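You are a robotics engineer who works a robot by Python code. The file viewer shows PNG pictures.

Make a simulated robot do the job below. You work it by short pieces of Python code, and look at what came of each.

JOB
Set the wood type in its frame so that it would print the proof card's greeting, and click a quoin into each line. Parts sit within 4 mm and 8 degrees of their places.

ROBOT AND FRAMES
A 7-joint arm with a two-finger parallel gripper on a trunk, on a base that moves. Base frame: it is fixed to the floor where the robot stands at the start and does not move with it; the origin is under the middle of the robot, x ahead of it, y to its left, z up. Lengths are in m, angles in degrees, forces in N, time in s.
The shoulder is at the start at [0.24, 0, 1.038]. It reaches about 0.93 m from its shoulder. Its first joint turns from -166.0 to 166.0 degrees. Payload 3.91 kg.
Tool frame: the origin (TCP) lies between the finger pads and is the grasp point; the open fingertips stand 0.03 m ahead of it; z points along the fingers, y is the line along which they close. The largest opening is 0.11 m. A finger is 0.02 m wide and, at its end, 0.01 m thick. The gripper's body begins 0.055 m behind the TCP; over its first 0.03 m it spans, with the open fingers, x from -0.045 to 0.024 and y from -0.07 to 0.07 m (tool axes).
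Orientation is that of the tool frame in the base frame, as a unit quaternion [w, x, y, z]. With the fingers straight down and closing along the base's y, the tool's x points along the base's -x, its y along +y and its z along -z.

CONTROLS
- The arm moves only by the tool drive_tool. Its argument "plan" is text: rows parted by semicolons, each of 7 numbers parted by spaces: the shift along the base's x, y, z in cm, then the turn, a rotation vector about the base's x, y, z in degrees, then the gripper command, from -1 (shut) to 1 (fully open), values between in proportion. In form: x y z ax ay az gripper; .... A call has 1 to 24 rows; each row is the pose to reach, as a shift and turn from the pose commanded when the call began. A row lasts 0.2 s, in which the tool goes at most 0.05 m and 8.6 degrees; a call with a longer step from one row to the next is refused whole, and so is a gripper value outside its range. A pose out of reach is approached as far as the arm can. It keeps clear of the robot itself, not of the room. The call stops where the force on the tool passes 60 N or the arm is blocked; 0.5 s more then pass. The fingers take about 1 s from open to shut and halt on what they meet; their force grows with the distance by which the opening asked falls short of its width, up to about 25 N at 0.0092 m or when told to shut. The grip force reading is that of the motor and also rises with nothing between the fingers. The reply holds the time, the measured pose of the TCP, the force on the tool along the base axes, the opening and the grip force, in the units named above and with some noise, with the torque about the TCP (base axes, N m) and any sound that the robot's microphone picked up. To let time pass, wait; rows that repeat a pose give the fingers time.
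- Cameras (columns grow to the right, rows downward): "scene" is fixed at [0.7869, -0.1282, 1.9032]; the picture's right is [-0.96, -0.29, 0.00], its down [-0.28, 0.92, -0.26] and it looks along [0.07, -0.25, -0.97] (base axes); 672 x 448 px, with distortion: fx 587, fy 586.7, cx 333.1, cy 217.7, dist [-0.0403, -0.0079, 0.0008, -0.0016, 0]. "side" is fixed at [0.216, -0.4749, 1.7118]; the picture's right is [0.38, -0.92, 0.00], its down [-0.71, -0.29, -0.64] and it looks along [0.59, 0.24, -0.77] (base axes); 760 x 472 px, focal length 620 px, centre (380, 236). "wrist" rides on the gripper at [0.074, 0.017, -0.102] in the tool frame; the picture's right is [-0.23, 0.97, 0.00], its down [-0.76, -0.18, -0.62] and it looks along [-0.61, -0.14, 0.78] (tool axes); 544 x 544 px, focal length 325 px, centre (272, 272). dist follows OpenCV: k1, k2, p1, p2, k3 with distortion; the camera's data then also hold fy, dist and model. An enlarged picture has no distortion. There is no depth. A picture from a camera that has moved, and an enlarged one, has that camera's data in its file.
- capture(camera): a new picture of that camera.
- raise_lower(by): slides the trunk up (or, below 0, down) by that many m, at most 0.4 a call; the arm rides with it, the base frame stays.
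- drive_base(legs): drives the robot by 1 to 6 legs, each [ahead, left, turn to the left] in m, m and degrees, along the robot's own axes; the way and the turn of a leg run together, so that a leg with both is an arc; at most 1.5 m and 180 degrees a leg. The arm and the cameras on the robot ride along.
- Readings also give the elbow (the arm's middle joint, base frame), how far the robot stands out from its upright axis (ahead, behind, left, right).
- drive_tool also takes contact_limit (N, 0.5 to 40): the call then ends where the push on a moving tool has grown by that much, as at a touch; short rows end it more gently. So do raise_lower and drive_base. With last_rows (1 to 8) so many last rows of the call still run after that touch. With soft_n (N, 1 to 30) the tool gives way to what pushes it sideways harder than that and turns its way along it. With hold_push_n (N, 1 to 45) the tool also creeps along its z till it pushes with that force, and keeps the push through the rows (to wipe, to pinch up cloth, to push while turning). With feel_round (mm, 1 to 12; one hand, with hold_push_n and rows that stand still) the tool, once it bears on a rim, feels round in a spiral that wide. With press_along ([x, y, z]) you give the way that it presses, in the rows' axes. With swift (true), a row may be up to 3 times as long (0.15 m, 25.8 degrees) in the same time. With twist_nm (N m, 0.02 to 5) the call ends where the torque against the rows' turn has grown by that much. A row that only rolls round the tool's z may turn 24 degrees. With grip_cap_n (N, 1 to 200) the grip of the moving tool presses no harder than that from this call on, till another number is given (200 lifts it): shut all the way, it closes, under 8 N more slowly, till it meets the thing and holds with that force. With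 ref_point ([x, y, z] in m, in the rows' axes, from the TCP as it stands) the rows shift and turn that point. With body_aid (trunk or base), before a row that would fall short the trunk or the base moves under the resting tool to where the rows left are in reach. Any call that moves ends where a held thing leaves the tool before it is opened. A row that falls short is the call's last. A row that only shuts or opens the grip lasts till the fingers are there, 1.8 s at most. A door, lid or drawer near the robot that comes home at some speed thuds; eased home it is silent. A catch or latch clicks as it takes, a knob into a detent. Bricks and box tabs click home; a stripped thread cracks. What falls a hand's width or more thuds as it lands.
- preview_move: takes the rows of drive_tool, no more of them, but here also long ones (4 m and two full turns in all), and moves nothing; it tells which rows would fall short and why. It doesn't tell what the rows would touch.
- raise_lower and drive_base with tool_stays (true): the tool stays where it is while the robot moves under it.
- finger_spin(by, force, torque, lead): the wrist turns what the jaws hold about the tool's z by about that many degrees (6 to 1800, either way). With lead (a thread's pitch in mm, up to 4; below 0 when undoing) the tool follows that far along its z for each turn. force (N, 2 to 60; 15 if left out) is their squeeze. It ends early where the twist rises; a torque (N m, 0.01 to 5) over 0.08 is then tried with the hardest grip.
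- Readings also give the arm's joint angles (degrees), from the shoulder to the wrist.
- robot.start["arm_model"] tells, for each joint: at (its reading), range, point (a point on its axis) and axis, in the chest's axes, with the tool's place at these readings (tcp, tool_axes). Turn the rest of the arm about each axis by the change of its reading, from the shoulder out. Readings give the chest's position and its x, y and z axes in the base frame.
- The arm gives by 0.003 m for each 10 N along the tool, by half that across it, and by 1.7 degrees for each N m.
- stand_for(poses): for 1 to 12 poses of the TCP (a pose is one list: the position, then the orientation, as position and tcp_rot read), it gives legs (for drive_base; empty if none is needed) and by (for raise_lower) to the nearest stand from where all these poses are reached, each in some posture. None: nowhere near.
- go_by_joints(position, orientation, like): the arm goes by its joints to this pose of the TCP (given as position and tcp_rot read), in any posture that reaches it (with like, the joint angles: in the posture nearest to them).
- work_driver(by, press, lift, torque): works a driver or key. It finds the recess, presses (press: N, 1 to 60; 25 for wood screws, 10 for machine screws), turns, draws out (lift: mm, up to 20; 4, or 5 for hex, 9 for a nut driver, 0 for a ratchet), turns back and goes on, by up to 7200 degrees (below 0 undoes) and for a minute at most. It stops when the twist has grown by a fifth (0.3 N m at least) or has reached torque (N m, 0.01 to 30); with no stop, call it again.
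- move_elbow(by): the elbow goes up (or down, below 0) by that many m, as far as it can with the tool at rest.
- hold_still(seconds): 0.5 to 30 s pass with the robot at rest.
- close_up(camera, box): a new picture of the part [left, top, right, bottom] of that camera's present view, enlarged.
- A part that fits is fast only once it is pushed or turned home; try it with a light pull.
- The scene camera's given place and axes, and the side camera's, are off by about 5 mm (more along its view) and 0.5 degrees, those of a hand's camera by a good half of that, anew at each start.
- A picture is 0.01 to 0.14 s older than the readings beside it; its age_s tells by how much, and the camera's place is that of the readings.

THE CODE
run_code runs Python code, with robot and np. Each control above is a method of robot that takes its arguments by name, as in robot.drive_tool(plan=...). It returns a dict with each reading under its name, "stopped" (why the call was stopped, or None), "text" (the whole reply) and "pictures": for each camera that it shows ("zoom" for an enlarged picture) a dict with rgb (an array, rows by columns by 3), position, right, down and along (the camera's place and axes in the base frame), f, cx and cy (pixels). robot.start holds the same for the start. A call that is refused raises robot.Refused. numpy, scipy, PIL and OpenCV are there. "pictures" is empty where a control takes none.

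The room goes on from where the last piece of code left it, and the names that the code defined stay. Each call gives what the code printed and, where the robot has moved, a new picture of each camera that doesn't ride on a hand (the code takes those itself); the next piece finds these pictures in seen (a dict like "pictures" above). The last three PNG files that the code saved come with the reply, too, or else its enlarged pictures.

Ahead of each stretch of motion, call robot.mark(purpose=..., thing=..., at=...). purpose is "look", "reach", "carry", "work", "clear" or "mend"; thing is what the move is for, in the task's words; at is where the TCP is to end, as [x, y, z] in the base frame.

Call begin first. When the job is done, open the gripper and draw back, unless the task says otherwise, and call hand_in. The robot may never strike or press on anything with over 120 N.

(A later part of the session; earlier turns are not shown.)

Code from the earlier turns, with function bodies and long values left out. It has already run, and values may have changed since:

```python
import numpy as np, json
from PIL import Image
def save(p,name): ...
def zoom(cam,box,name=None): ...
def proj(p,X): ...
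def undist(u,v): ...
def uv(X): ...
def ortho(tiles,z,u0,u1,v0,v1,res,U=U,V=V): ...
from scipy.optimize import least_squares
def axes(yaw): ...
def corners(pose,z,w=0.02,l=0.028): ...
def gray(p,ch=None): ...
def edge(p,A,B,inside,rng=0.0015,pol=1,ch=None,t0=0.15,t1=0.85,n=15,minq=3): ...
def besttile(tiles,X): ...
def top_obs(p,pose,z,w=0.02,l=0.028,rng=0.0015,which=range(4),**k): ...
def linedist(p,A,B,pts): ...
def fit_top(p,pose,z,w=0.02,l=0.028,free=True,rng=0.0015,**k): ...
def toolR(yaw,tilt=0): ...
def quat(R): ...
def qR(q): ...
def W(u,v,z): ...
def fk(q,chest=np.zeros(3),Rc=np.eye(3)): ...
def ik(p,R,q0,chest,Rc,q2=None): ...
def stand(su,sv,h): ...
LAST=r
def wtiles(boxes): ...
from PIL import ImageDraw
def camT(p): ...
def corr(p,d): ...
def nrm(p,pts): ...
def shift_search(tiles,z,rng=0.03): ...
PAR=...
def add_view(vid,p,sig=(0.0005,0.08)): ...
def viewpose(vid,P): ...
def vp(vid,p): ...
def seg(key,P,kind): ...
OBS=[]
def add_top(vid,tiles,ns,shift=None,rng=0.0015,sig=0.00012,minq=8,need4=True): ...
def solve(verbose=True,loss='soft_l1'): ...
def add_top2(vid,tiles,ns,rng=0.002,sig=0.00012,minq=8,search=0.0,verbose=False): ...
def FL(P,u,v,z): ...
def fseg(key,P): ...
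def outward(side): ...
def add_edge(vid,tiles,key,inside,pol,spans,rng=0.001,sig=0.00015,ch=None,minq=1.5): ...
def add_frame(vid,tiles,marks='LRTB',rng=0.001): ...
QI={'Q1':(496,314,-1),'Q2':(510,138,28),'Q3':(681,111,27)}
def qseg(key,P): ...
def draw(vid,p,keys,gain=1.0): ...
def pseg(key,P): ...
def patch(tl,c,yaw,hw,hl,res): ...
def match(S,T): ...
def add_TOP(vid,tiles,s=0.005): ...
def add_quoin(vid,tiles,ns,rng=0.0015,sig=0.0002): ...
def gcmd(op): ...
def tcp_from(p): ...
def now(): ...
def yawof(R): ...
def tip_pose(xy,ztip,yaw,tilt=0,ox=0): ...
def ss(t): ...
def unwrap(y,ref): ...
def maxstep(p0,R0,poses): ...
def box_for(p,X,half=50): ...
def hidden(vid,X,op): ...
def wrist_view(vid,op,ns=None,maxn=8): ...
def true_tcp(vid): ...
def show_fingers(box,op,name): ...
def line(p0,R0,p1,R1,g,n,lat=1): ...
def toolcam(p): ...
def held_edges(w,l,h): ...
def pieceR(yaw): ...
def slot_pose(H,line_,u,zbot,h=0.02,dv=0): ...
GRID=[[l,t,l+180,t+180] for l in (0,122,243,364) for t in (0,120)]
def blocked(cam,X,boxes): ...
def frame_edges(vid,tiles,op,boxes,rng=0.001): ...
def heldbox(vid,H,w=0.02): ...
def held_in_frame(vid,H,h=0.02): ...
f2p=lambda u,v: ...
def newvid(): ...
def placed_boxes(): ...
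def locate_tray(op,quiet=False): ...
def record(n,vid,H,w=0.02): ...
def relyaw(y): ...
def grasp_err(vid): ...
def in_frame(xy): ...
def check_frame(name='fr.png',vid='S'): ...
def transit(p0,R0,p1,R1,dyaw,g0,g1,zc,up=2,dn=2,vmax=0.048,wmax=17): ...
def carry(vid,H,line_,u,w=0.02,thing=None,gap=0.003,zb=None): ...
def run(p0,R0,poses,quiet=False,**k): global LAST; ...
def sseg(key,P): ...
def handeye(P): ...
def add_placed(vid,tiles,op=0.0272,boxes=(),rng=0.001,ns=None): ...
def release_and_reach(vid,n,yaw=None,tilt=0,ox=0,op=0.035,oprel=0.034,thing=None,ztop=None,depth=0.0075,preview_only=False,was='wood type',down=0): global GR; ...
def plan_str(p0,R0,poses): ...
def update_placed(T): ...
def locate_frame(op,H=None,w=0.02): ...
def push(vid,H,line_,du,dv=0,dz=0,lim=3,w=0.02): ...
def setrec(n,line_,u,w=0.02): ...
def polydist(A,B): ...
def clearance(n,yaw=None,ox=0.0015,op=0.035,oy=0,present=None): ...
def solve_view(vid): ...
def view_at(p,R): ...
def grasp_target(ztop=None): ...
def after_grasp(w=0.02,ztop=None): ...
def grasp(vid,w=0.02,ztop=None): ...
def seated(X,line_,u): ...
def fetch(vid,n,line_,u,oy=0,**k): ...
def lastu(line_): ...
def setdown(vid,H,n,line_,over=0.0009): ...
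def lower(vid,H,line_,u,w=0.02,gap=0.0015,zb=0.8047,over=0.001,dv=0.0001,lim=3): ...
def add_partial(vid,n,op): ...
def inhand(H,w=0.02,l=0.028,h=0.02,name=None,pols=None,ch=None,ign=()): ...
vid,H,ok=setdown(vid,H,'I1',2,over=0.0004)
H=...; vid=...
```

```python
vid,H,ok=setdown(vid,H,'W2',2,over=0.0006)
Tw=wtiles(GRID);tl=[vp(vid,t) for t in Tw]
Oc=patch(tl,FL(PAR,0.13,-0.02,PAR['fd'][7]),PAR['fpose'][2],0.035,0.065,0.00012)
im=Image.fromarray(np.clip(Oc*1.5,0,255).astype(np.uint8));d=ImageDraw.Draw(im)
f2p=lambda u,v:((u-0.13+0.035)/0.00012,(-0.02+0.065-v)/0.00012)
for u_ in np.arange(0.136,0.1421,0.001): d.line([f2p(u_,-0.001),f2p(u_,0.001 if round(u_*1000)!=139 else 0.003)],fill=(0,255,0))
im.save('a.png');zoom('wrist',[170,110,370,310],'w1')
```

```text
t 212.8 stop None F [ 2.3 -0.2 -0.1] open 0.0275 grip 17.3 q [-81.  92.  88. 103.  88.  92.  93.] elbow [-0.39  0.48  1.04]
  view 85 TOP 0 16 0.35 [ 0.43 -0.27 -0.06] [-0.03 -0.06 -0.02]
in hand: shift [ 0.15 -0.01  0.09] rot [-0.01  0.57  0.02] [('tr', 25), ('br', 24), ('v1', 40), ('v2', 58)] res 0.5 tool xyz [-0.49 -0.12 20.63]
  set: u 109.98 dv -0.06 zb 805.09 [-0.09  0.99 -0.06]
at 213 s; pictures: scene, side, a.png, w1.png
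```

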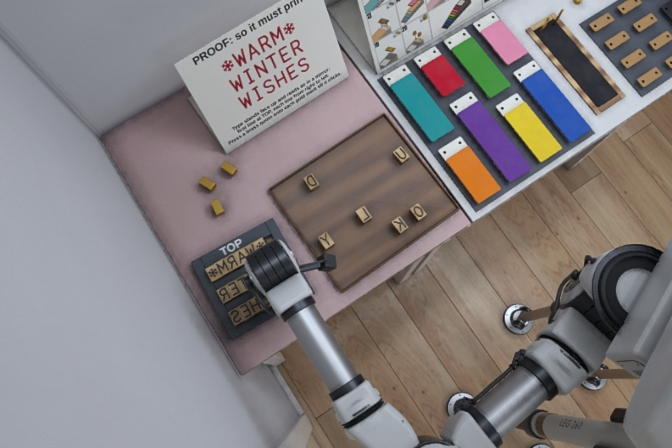

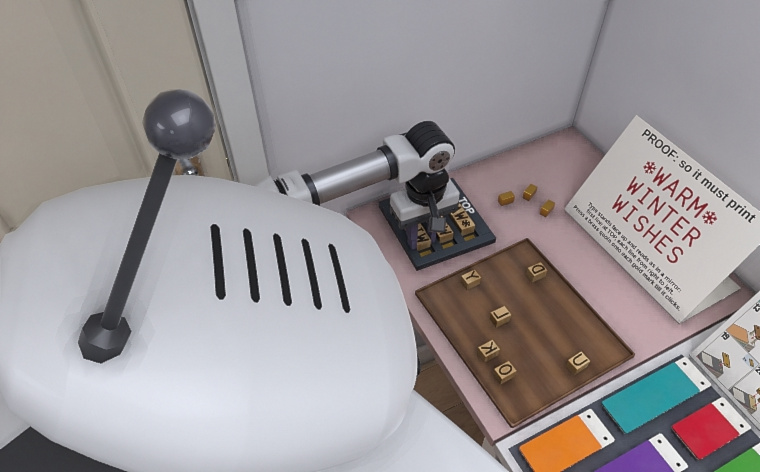

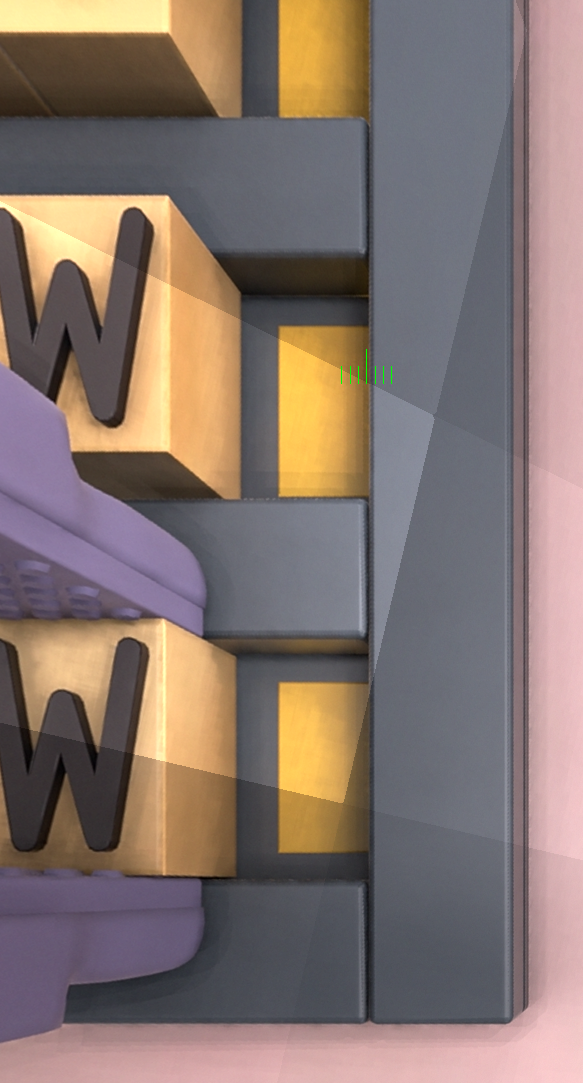

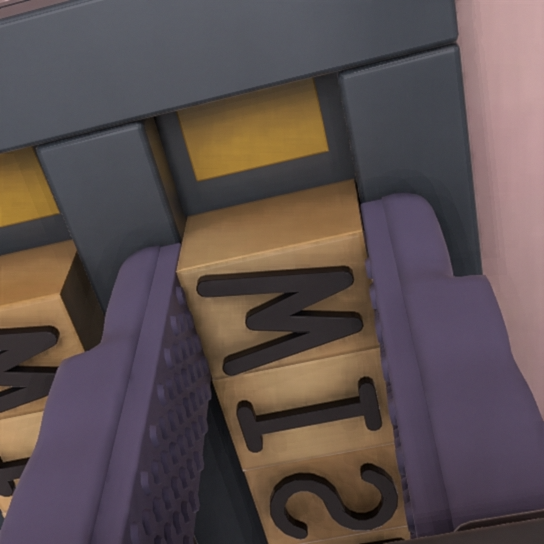

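```python
print(PAR['qd'],[(n,uv(np.r_[PAR['p'+n][:2],0]),relyaw(PAR['p'+n][2])) for n in QI])
ZQ=PAR['zt'][0]-0.004
r=release_and_reach(vid,'Q1',ox=0.0025,op=0.035,oprel=0.032,depth=0.0065,ztop=ZQ,thing='quoin')
if r:
    T=check_frame();update_placed(T)
    save(robot.capture(camera='wrist')['pictures']['wrist'],'w.png');zoom('wrist',[190,120,370,300],'w1')
```

```text
[0.0153 0.0276 0.819  0.8007] [('Q1', array([-0.4845,  1.0422,  0.    ]), np.float64(-1.6561804377926137)), ('Q2', array([-0.4802,  1.0944,  0.    ]), np.float64(29.180507334378632)), ('Q3', array([-0.4294,  1.1023,  0.    ]), np.float64(26.47077639325667))]
    ['mean force: [-0.74, -0.76, 0.31]']
t 216.1 stop None F [ 0.2 -0.2 -0.6] open 0.0349 grip 0.0 q [-46.  93.  89.  57.  87.  92. 105.] elbow [-0.36  0.7   1.05]
TOP shift mm [-0.05 -0.  ] 0.93
X2 u10.2 v-0.3 a-0.1 (4,0.0) | M u30.1 v0.6 a0.1 (3,0.0) | R2 u50.5 v0.5 a-0.1 (4,0.4) | A u70.5 v0.6 a-0.2 (4,0.3) | W1 u91.0 v0.6 a0.2 (2,0.0) | X1 u110.7 v0.5 a-0.2 (0,0.0) | R1 u10.1 v-0.2 a-0.1 (4,0.1) | E1 u30.4 v0.5 a-0.1 (4,0.3) | T u50.4 v0.4 a-0.0 (4,0.3) | N u70.5 v-0.1 a0.2 (4,0.3) | I2 u90.9 v-0.1 a0.0 (3,0.0) | W3 u110.6 v0.5 a0.1 (0,0.0) | S2 u10.1 v-0.4 a0.1 (4,0.1) | E2 u30.5 v-0.3 a0.0 (4,0.3) | H u50.5 v0.5 a0.0 (4,0.3) | S1 u70.6 v0.3 a-0.1 (4,0.4) | I1 u90.9 v0.4 a-0.3 (3,0.1) | W2 u110.0 v-0.0 a0.0 (0,0.0) |
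at 216 s; pictures: scene, side, fr.png, w.png, w1.png
```

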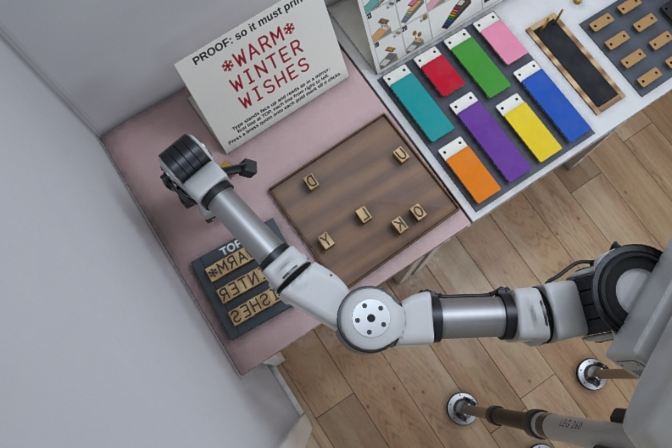

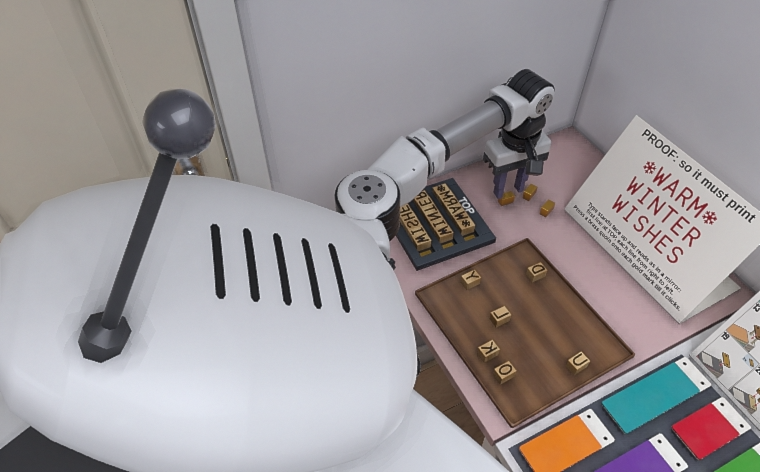

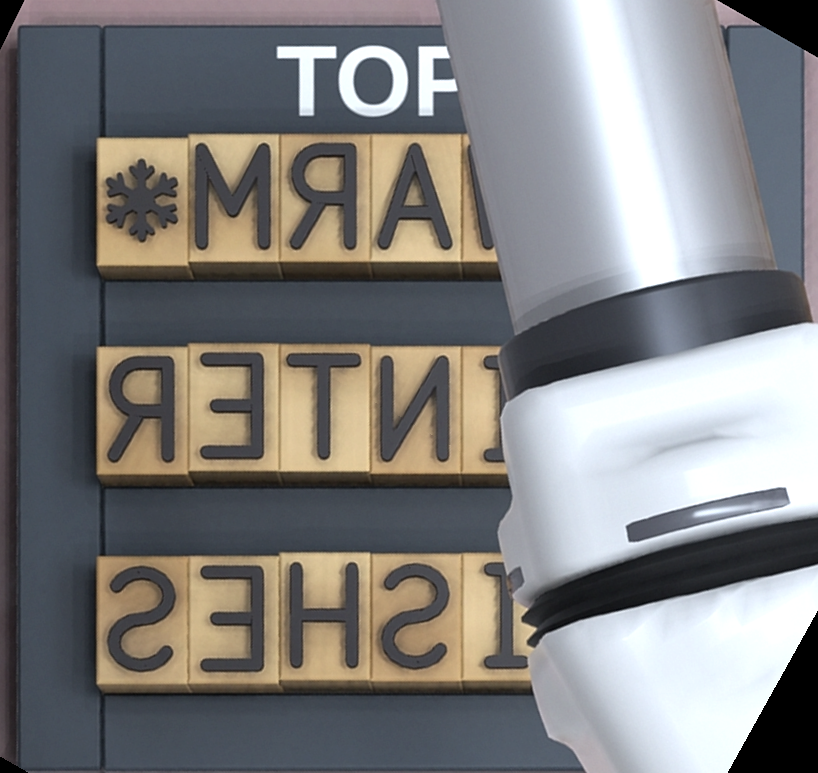

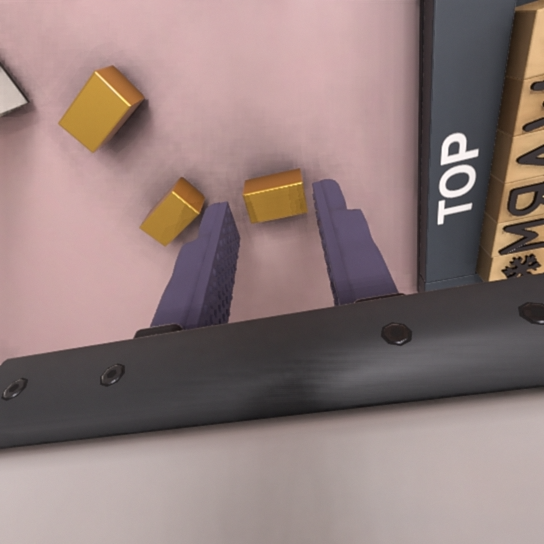

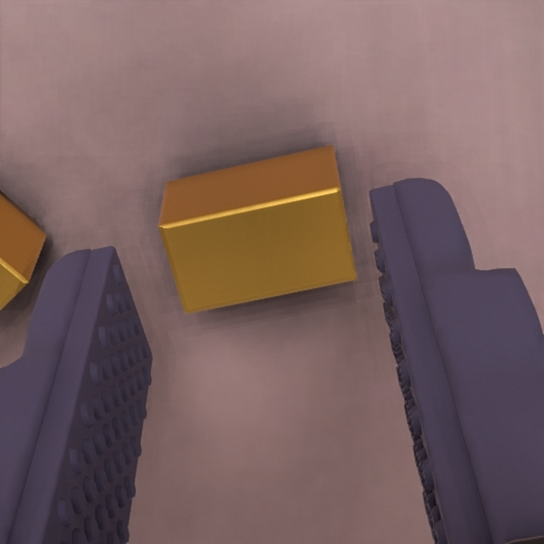

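```python
QW=0.016
PAR['qd']=np.array([0.0158,0.0278,ZQ-0.0002,ZQ-0.0197]);onT=['Q1','Q2','Q3']
def locate_q(op):
    v=newvid();T=wtiles(GRID);add_view(v,T[0],(0.0008,0.12));a=add_TOP(v,T)
    if isinstance(a,tuple): solve_view(v)
    cam=viewpose(v,PAR)[1]
    for rng in (0.002,0.0008):
        OBS[:]=[o for o in OBS if not(o[0]==v and o[1][0]=='q')]
        for n in onT:
            c=np.r_[PAR['p'+n][:2],0]
            for i in range(4):
                A,B=qseg(('q',n,i,'t'),PAR);o=(A+B)/2-c;o[2]=0;o/=np.linalg.norm(o);vis=(cam-A)@o/(cam-A)[2]
                key=('q',n,i,'t' if vis<0.02 else 'b');A,B=qseg(key,PAR)
                if any(hidden(v,A+(B-A)*t,op) for t in (0.2,0.5,0.8)): continue
                add_edge(v,T,key,-o,1,[(0.2,0.8)],rng,0.0002 if vis<0.02 else 0.0003,ch=(0.8,0.2,-1),minq=5)
        k=solve_view(v)
    print('view',v,'TOP',a,k,(PAR['v'+v][:3]*1000).round(2))
    for o in OBS:
        if o[0]==v and o[1][0]=='q' and o[1][1]==GR['n']:
            R,t=viewpose(v,PAR);A,B=qseg(o[1],PAR);nn=np.cross(A-t,B-t);nn/=np.linalg.norm(nn);print(o[1],((o[2]@R.T)@nn*(((A+B)/2-t)@R[:,2])*1000).round(2))
    draw(v,zoom('wrist',[215,140,335,260]),[('q',GR['n'],i,t) for i in range(4) for t in 'tb'],1.3).save('a.png')
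    return v
vid=locate_q(0.035);grasp_err(vid)
```

```text
view 86 TOP (0.990532636642456, array([0.1639, 0.1992], dtype=float32)) (14, 0.7507415616595304) [ 0.39 -0.03  0.7 ]
('q', 'Q1', 0, 't') [0.09 0.07]
('q', 'Q1', 1, 'b') [0.74 0.71]
('q', 'Q1', 2, 't') [-0.24 -0.23]
('q', 'Q1', 3, 't') [0.29 0.26]
tip from piece (right,up,z) mm [1.84 0.25 6.87] yaw 0.28
at 216 s; pictures: a.png
```

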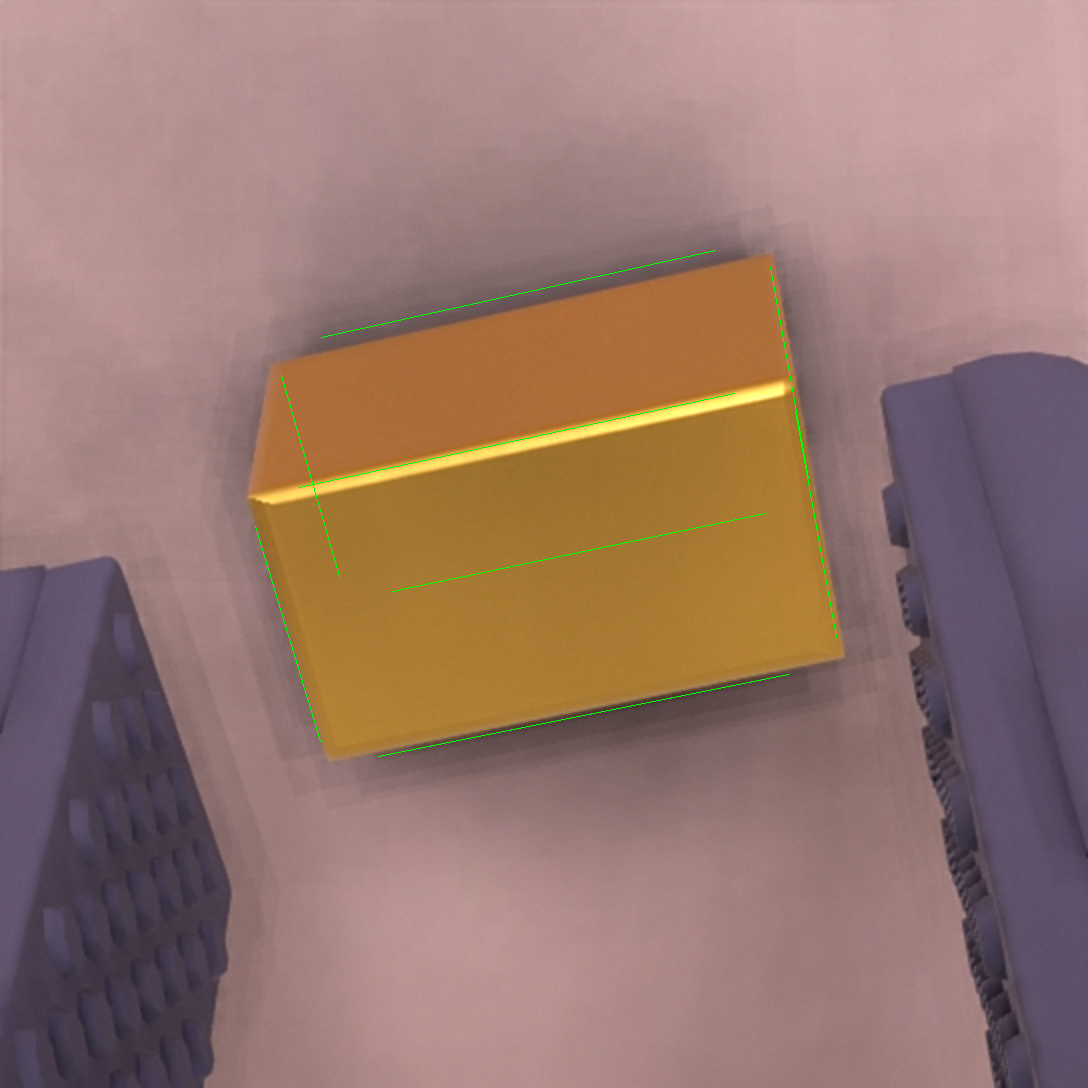

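```python
GH=-1.0
_inhand=inhand
def inhand(H,w=0.02,**k):
    if w<0.019:
        k.setdefault('ch',(0.8,0.2,-1));return _inhand(H,w=0.0154,l=0.0279,h=0.019,**k)
    return _inhand(H,w=w,**k)
GR['oy']=0
vid,H=grasp(vid,w=QW,ztop=ZQ)
if vid and 0.024<LAST['opening']<0.0285:
    onT.remove('Q1')
    vid,H=carry(vid,H,0,0.130,w=QW,thing='quoin',gap=0.002,zb=PAR['fd'][7]+0.0145)
    H=inhand(H,w=QW,name='a.png');print(held_in_frame(vid,H))
    zoom('wrist',[170,90,370,290],'w2')
```

```text
t 217.8 stop None F [-0.8 -0.3  0.5] open 0.0269 grip 24.9 q [-46.  92.  90.  58.  88.  91. 105.] elbow [-0.37  0.7   1.04]
  grasp err [-0. -0. -0.]
in hand: shift [1.01 0.1  0.14] rot [ 0.26  1.99 -0.09] [('tr', 29), ('tl', 39), ('br', 42), ('v1', 32), ('v2', 42)] res 2.5 tool xyz [-1.49 -0.2  23.36]
t 219.8 stop None F [ 0.6  0.4 -0.2] open 0.0269 grip 25.1 q [-67.  93.  86.  92.  85.  94.  90.] elbow [-0.4   0.57  1.05]
  view 88 TOP 0.42 19 0.51 [1.23 0.26 1.29] [0.05 0.13 0.04]
in hand: shift [ 0.35 -0.03  0.4 ] rot [ 0.14  1.44 -0.17] [('tr', 23), ('tl', 47), ('br', 8), ('v1', 33), ('v2', 34)] res 2.3 tool xyz [-1.13 -0.17 22.98]
  hover: u 131.38 dv 0.03 zb 826.46 [-0.09  1.55 -0.64]
in hand: shift [ 0.18 -0.03  0.23] rot [ 0.12  0.47 -0.05] [('tr', 27), ('tl', 51), ('br', 9), ('v1', 36), ('v2', 37)] res 2.3 tool xyz [-0.93 -0.13 22.76]
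(array([0.1314, 0.0461, 0.8267]), array([ 0.027 ,  2.023 , -0.6969]))
at 220 s; pictures: scene, side, h.png, a.png, w2.png
```

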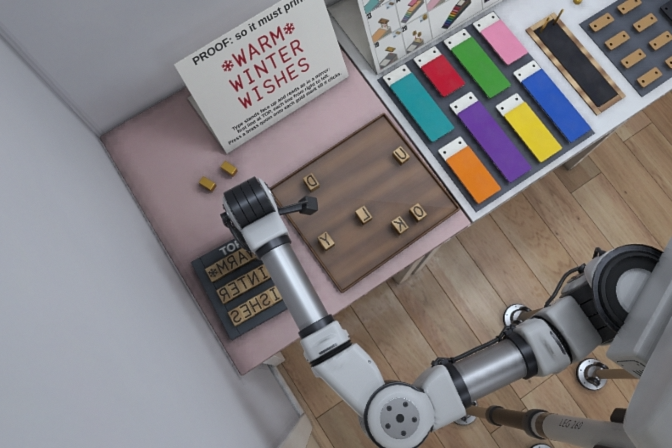

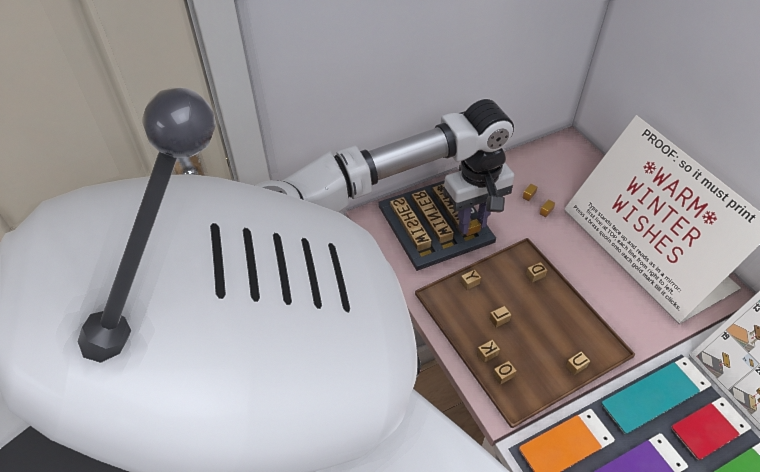

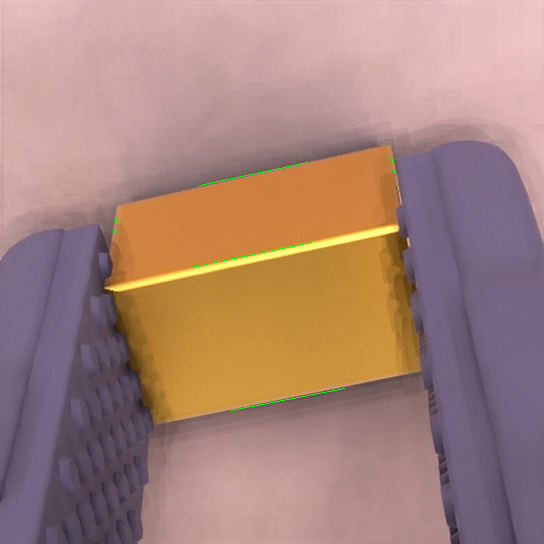

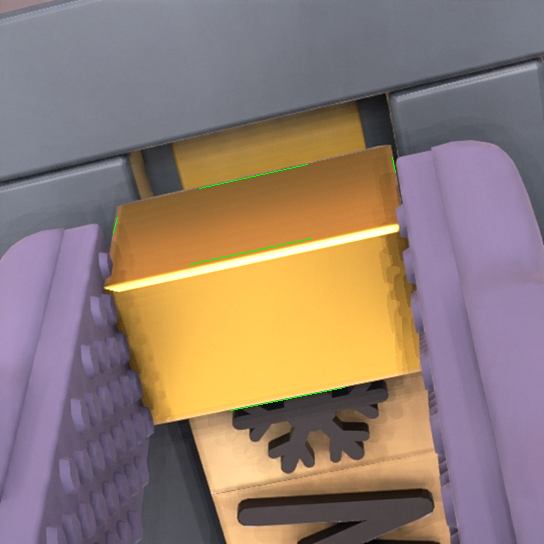

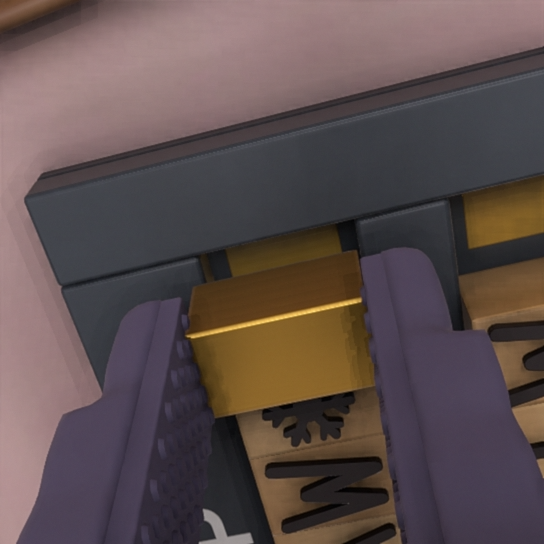

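```python
def inhand_q(H,name=None,ign=()):
    Rp,tp=H;p=toolcam(zoom('wrist',[215,150,335,270]));ch=(0.8,0.2,-1)
    ins={'tl':[1,0,0],'br':[0,0,1],'v1':[0,-1,0],'v2':[0,1,0]}
    def geo(x): return Rp,tp+Rp@x[:3],held_edges(x[3],x[4],x[5])
    x0=np.r_[0,0,0,0.0153,0.0277,0.0185];x=x0.copy()
    for rng in (0.0016,0.0006):
        R,t,E=geo(x);ob=[]
        for k,(a,b) in E.items():
            if k in ign: continue
            if k=='tr':
                c=[edge(p,t+R@a,t+R@b,R@[-1,0,0],rng+0.0003,pol,ch=(0.4,0.6,0),t0=0.1,t1=0.9,minq=10) for pol in (1,-1)]
                if all(c): ob.append((k,(c[0][0]+c[1][0])/2,c[0][1]))
            else:
                e=edge(p,t+R@a,t+R@b,R@ins[k],rng,1,ch=ch,t0=0.1,t1=0.9,minq=3)
                if e: ob.append((k,)+e)
        def res(x):
            R,t,E=geo(x);return np.concatenate([linedist(p,t+R@E[k][0],t+R@E[k][1],pts)/0.00012 for k,pts,q in ob]+[[(t[1]+0.00013)/0.0001],(x-x0)/np.r_[.001,.0005,.0007,.0003,.0002,.001]])
        s=least_squares(res,x,x_scale=.001);x=s.x
    R,t,E=geo(x);print('quoin in hand',(t*1000).round(2),'dims',(x[3:]*1000).round(2),[(k,round(q)) for k,_,q in ob],'res',np.abs(s.fun[:-7]).max().round(1))
    if name:
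        im=Image.fromarray(np.clip(p['rgb']*1.4,0,255).astype(np.uint8));d=ImageDraw.Draw(im)
        for a,b in E.values():
            a,b=np.array(a),np.array(b);d.line([tuple(q) for q in proj(p,np.array([t+R@(a*.7+b*.3),t+R@(a*.3+b*.7)]))],fill=(0,255,0))
        im.save(name)
    return R,t
def inhand(H,w=0.02,**k): return inhand_q(H,**k) if w<0.019 else _inhand(H,w=w,**k)
Rq=toolR(0).T@pieceR(0)
H=inhand((Rq,np.array([-0.0018,-0.00013,0.023])),w=QW,name='a.png')
print(held_in_frame(vid,H,0.019))
zd=zoom('side',[430,190,510,240]);p_,R_=true_tcp(vid);X=p_+R_@H[1]
PAR['ptmp']=np.r_[X[:2],PAR['fpose'][2]];qd=PAR['qd'].copy();PAR['qd']=np.array([0.0157,0.0278,X[2],X[2]-0.019])
draw('D',zd,[('q','tmp',i,t) for t in 'tb' for i in range(4)]+[('f','slot',s,0) for s in 'RT'],1.6).save('b.png');PAR['qd']=qd;del PAR['ptmp']
```

```text
quoin in hand [-1.33 -0.14 22.82] dims [15.12 27.85 17.48] [('tr', 77), ('tl', 45), ('br', 8), ('v1', 32), ('v2', 33)] res 0.6
(array([0.1323, 0.0459, 0.8276]), array([-0.5073, -1.8765, -0.3751]))
at 220 s; pictures: a.png, b.png
```

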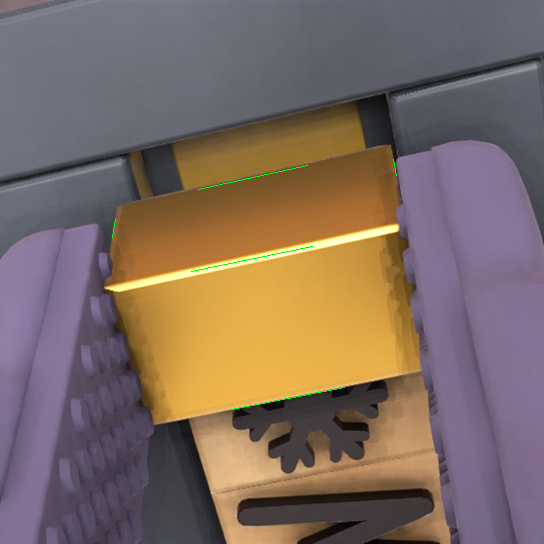

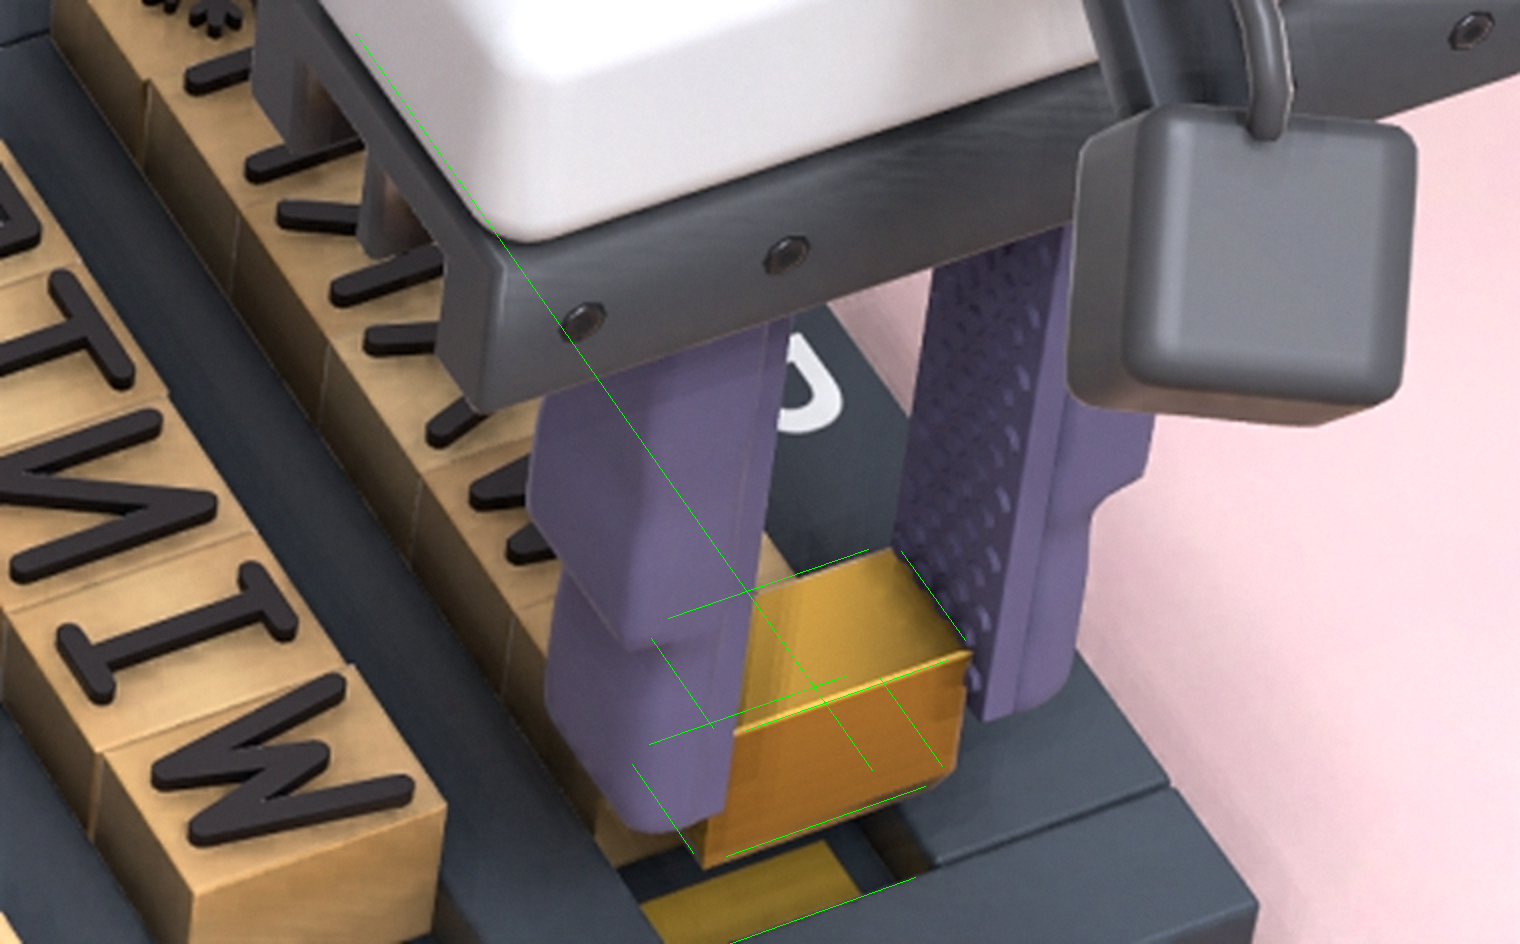

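```python
def lower_q(vid,H,line_,u=0.130,zend=0.8035,lim=5):
    pt,Rt=true_tcp(vid);z0=held_in_frame(vid,H)[0][2]
    zs=[z0-0.0005,0.8255,0.8215,0.817,0.8135,0.810,0.8065,zend]
    r=run(pt,Rt,[slot_pose(H,line_,u,z,dv=0.0001)+(GH,) for z in zs],contact_limit=lim)
    return look_q(H,line_)
def look_q(H,line_):
    v,T=locate_frame(0.0272,H,QW);H=inhand(H,w=QW,name='a.png',ign=('br',));X,a=held_in_frame(v,H);print('  quoin: u %.2f dv %.2f zb %.2f'%(X[0]*1000,(X[1]-PAR['fd'][1]*(1-line_))*1000,X[2]*1000),a.round(2))
    return v,H,X
vid,H,X=lower_q(vid,H,0);print(LAST['text'])
zoom('wrist',[170,110,370,310],'w1');zoom('side',[430,200,510,250],'w2')
```

```text
t 221.8 stop None F [ 1.  -0.3  2.2] open 0.0269 grip 25.4 q [-68.  92.  88.  94.  88.  92.  88.] elbow [-0.4   0.57  1.04]
  view 89 TOP 0 14 0.52 [ 0.65 -0.35  0.76] [ 0.09 -0.03  0.08]
quoin in hand [-1.03 -0.16 22.34] dims [15.07 27.87 18.49] [('tr', 114), ('tl', 44), ('v1', 11), ('v2', 14)] res 1.4
  quoin: u 130.85 dv 0.12 zb 806.68 [ 0.08 -0.16  0.07]
clock: 221.8
position: [0.9665, -0.3353, 0.8496]
tcp_rot: [-0.001, -0.396, 0.918, 0.0]
ft_force: [-0.9, -0.5, 2.2]
moment: [0.0, 0.03, -0.01]
opening: 0.0269
grip_force: 25.4
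joint angles: [-67.5, 91.8, 88.3, 93.6, 88.1, 91.5, 88.4]
elbow: [0.6865, -0.107, 1.0406]
joints allow a turn about the tool's z of: [80.0, -260.0]
trunk travel left (down, up): [-0.548, 0.135]
robot x, y, heading: [0.1933, -0.2757, -18.9]
stands out: [0.81, 0.34, 0.382, 0.34]
chest position: [0.3264, -0.3205, 1.0293]
chest axes: [[0.9468, -0.3218, 0.0003], [0.3218, 0.9468, 0.0], [-0.0003, 0.0001, 1.0]]
at 222 s; pictures: scene, side, a.png, w1.png, w2.png
```

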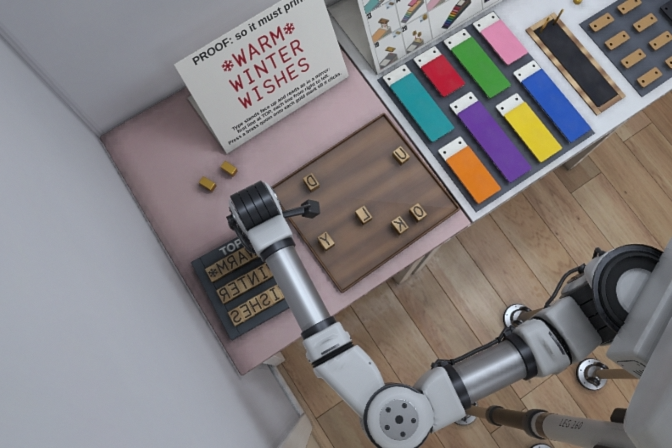

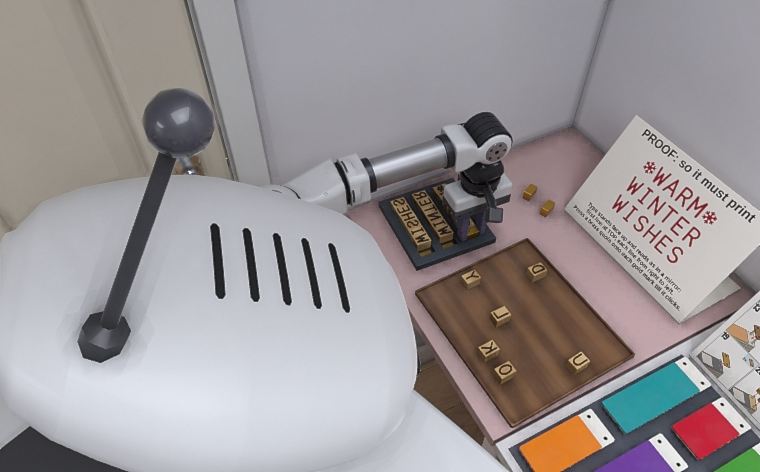

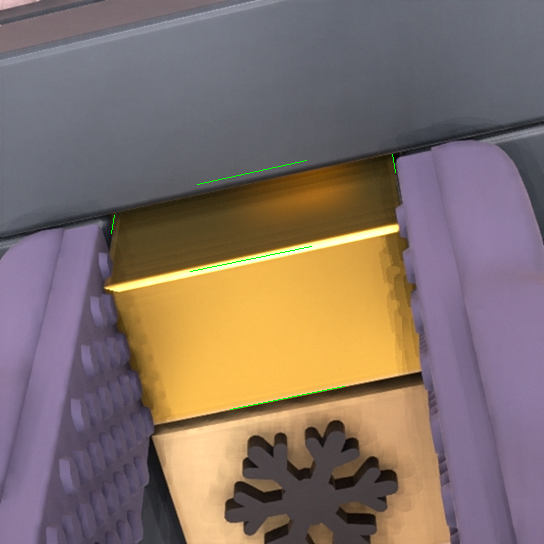

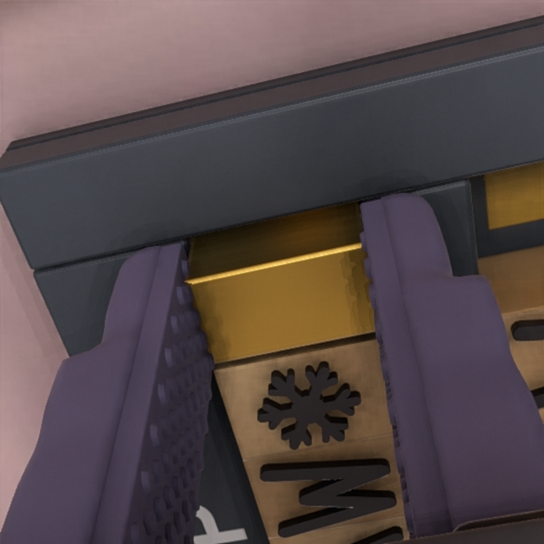

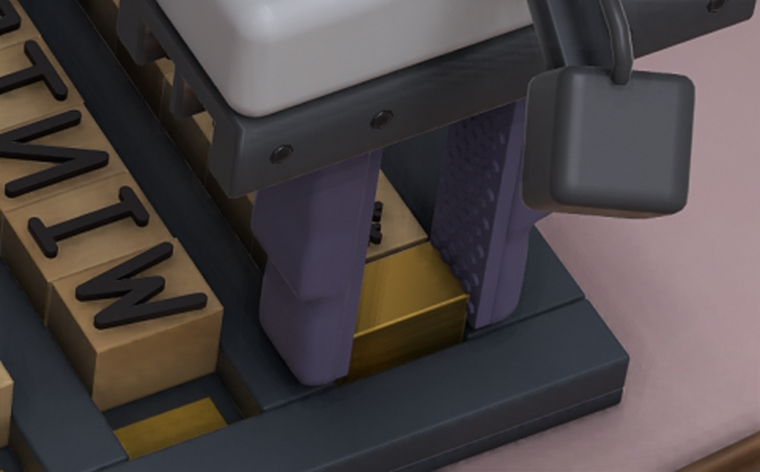

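```python
pt,Rt=true_tcp(vid)
robot.mark(purpose='work',thing='quoin',at=[float(x) for x in pt-[0,0,0.002]])
r=run(pt,Rt,[(pt-[0,0,d],Rt,GH) for d in (0.002,0.004,0.0055,0.007)],contact_limit=18);print(r['text'])
vid,H,X=look_q(H,0)
zoom('wrist',[170,110,370,310],'w1');zoom('side',[430,200,510,250],'w2')
```

```text
t 222.8 stop None F [ 3.1 -2.5 14. ] open 0.0269 grip 25.5 q [-67.  92.  88.  94.  88.  91.  88.] elbow [-0.4   0.57  1.04]
    ['heard: snap']
clock: 222.8
position: [0.9646, -0.3354, 0.8481]
tcp_rot: [0.0, -0.396, 0.918, 0.001]
ft_force: [-4.0, -0.5, 14.0]
moment: [0.13, 0.15, 0.06]
opening: 0.0269
grip_force: 25.5
joint angles: [-67.3, 91.7, 88.5, 93.5, 88.2, 91.4, 88.3]
elbow: [0.6866, -0.1052, 1.0423]
joints allow a turn about the tool's z of: [80.0, -260.0]
trunk travel left (down, up): [-0.548, 0.135]
robot x, y, heading: [0.1933, -0.2757, -18.9]
stands out: [0.81, 0.34, 0.382, 0.34]
chest position: [0.3252, -0.3215, 1.031]
chest axes: [[0.9468, -0.3218, 0.0013], [0.3218, 0.9468, 0.0004], [-0.0014, 0.0001, 1.0]]
heard: snap
  view 90 TOP -0.01 14 0.49 [-0.07 -0.18  1.6 ] [ 0.08 -0.07  0.08]
quoin in hand [-0.91 -0.1  22.12] dims [15.06 27.9  18.48] [('tr', 116), ('tl', 45), ('v1', 7), ('v2', 11)] res 1.4
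  quoin: u 131.65 dv -0.14 zb 806.13 [ 0.01 -0.    0.06]
at 223 s; pictures: scene, side, a.png, w1.png, w2.png
```

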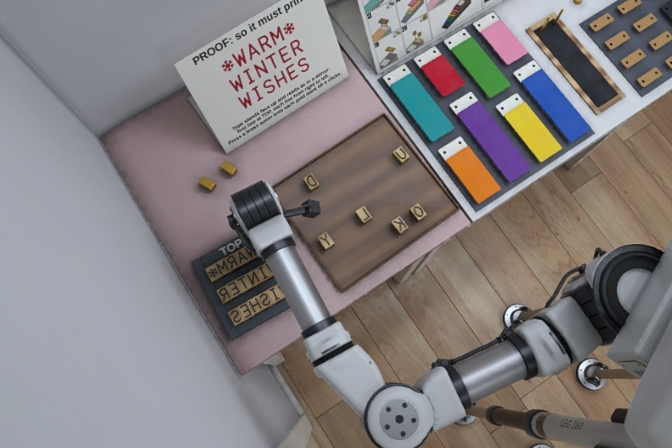

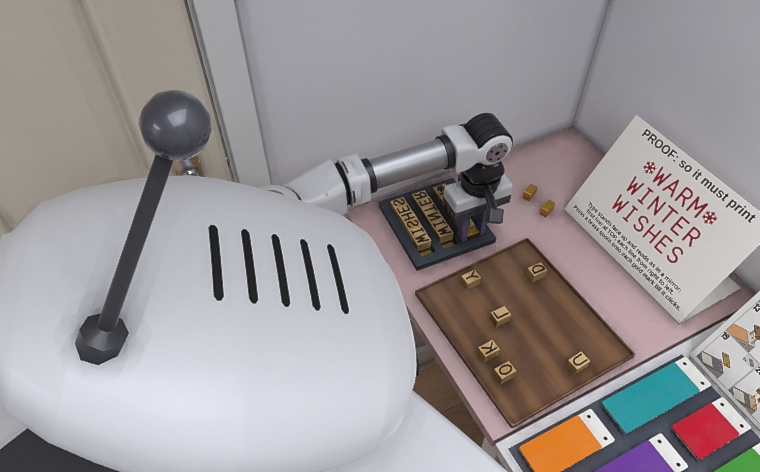

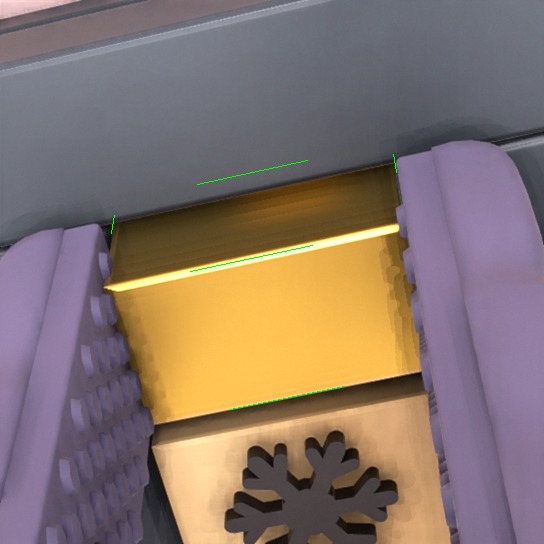

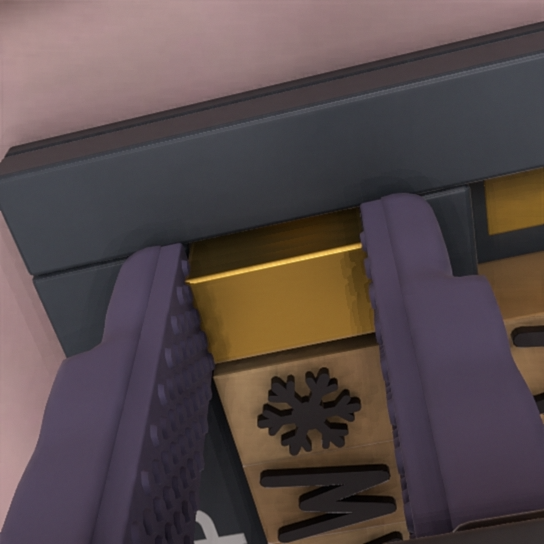

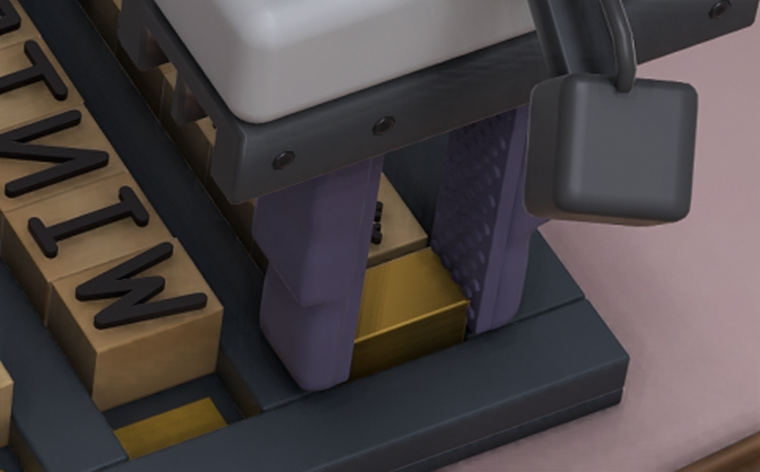

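```python
pt,Rt=true_tcp(vid)
robot.mark(purpose='work',thing='quoin',at=[float(x) for x in pt])
r=run(pt,Rt,[(pt+[0,0,d],Rt,GH) for d in (0.004,0.0075,0.0088,0.0088)])
vid,H,X=look_q(H,0)
zoom('side',[430,200,510,250],'w2')
```

```text
t 223.7 stop None F [ 2.9 -1.9 -4.5] open 0.0269 grip 25.4 q [-67.  92.  88.  94.  88.  92.  88.] elbow [-0.4   0.57  1.04]
  view 91 TOP -0.01 14 0.52 [-0.03 -0.22  1.61] [ 0.08 -0.07  0.06]
quoin in hand [-1.18 -0.05 22.59] dims [15.09 27.74 18.49] [('tr', 109), ('tl', 42), ('v1', 7), ('v2', 10)] res 1.3
  quoin: u 131.37 dv -0.19 zb 805.64 [-0.07 -0.05  0.08]
at 224 s; pictures: scene, side, a.png, w2.png
```

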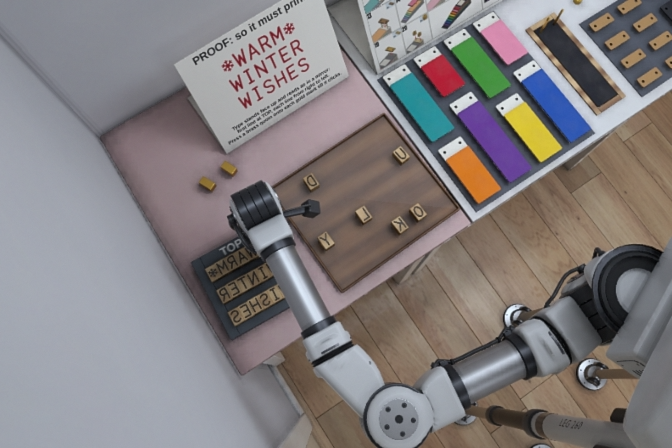

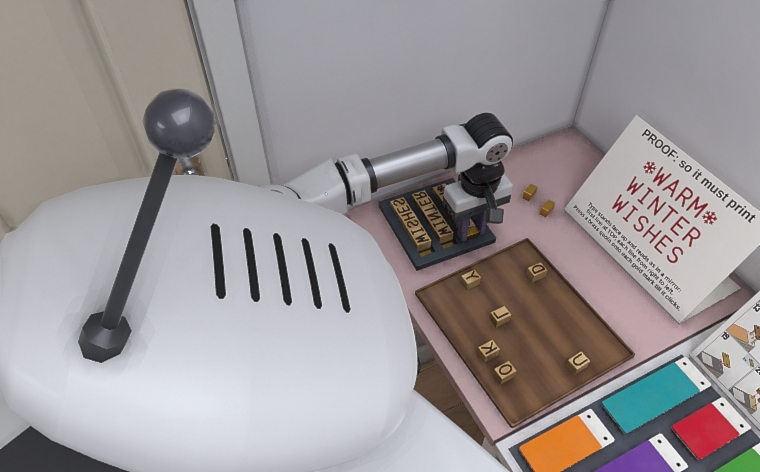

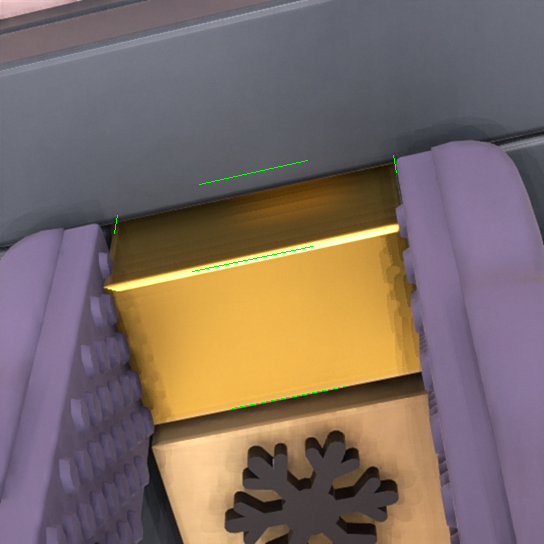

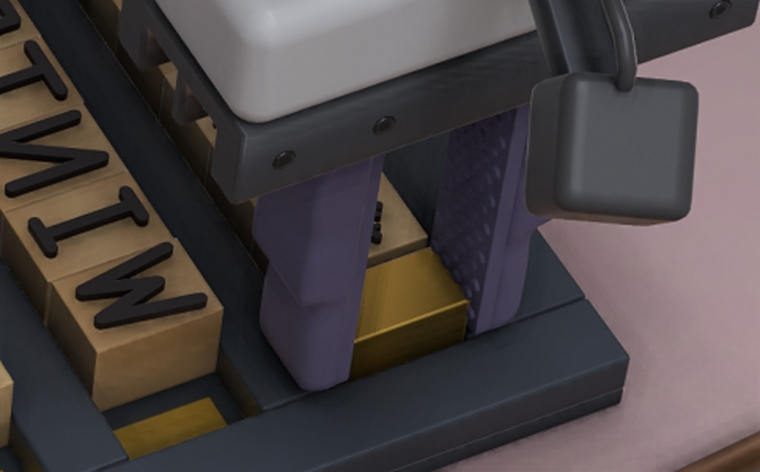

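```python
def relaxed(vid):
    pt,Rt=true_tcp(vid);return view_at(pt-np.array(LAST['ft_force'])*np.array([0.00025,0.00025,0.00045]),Rt)
setrec('Q1',0,0.1307,w=QW)
r=release_and_reach(relaxed(vid),'Q3',ox=0.003,op=0.036,oprel=0.0325,depth=0.0065,ztop=ZQ,thing='quoin',was='quoin')
if r:
    GR['oy']=0;PAR['qd']=np.array([0.0153,0.0278,ZQ-0.0002,ZQ-0.018])
    vid=locate_q(0.036);grasp_err(vid)
    save(robot.capture(camera='wrist')['pictures']['wrist'],'w.png');zoom('side',[430,170,590,270],'w2')
```

```text
['mean force: [-0.33, -0.29, -0.24]']
t 227.2 stop None F [-1.   0.6 -0.2] open 0.036 grip 0.0 q [-36.  93.  90.  52.  88.  92.  72.] elbow [-0.34  0.75  1.05]
view 93 TOP 0 (6, 0.1403443472283882) [-0.42 -0.4   0.84]
('q', 'Q3', 0, 't') [-0.1  -0.08]
('q', 'Q3', 1, 'b') [-0.04 -0.01]
('q', 'Q3', 2, 't') [-0.14 -0.13]
('q', 'Q3', 3, 't') [0.02 0.05]
tip from piece (right,up,z) mm [3.17 0.53 7.05] yaw 0.09
at 227 s; pictures: scene, side, a.png, w.png, w2.png
```

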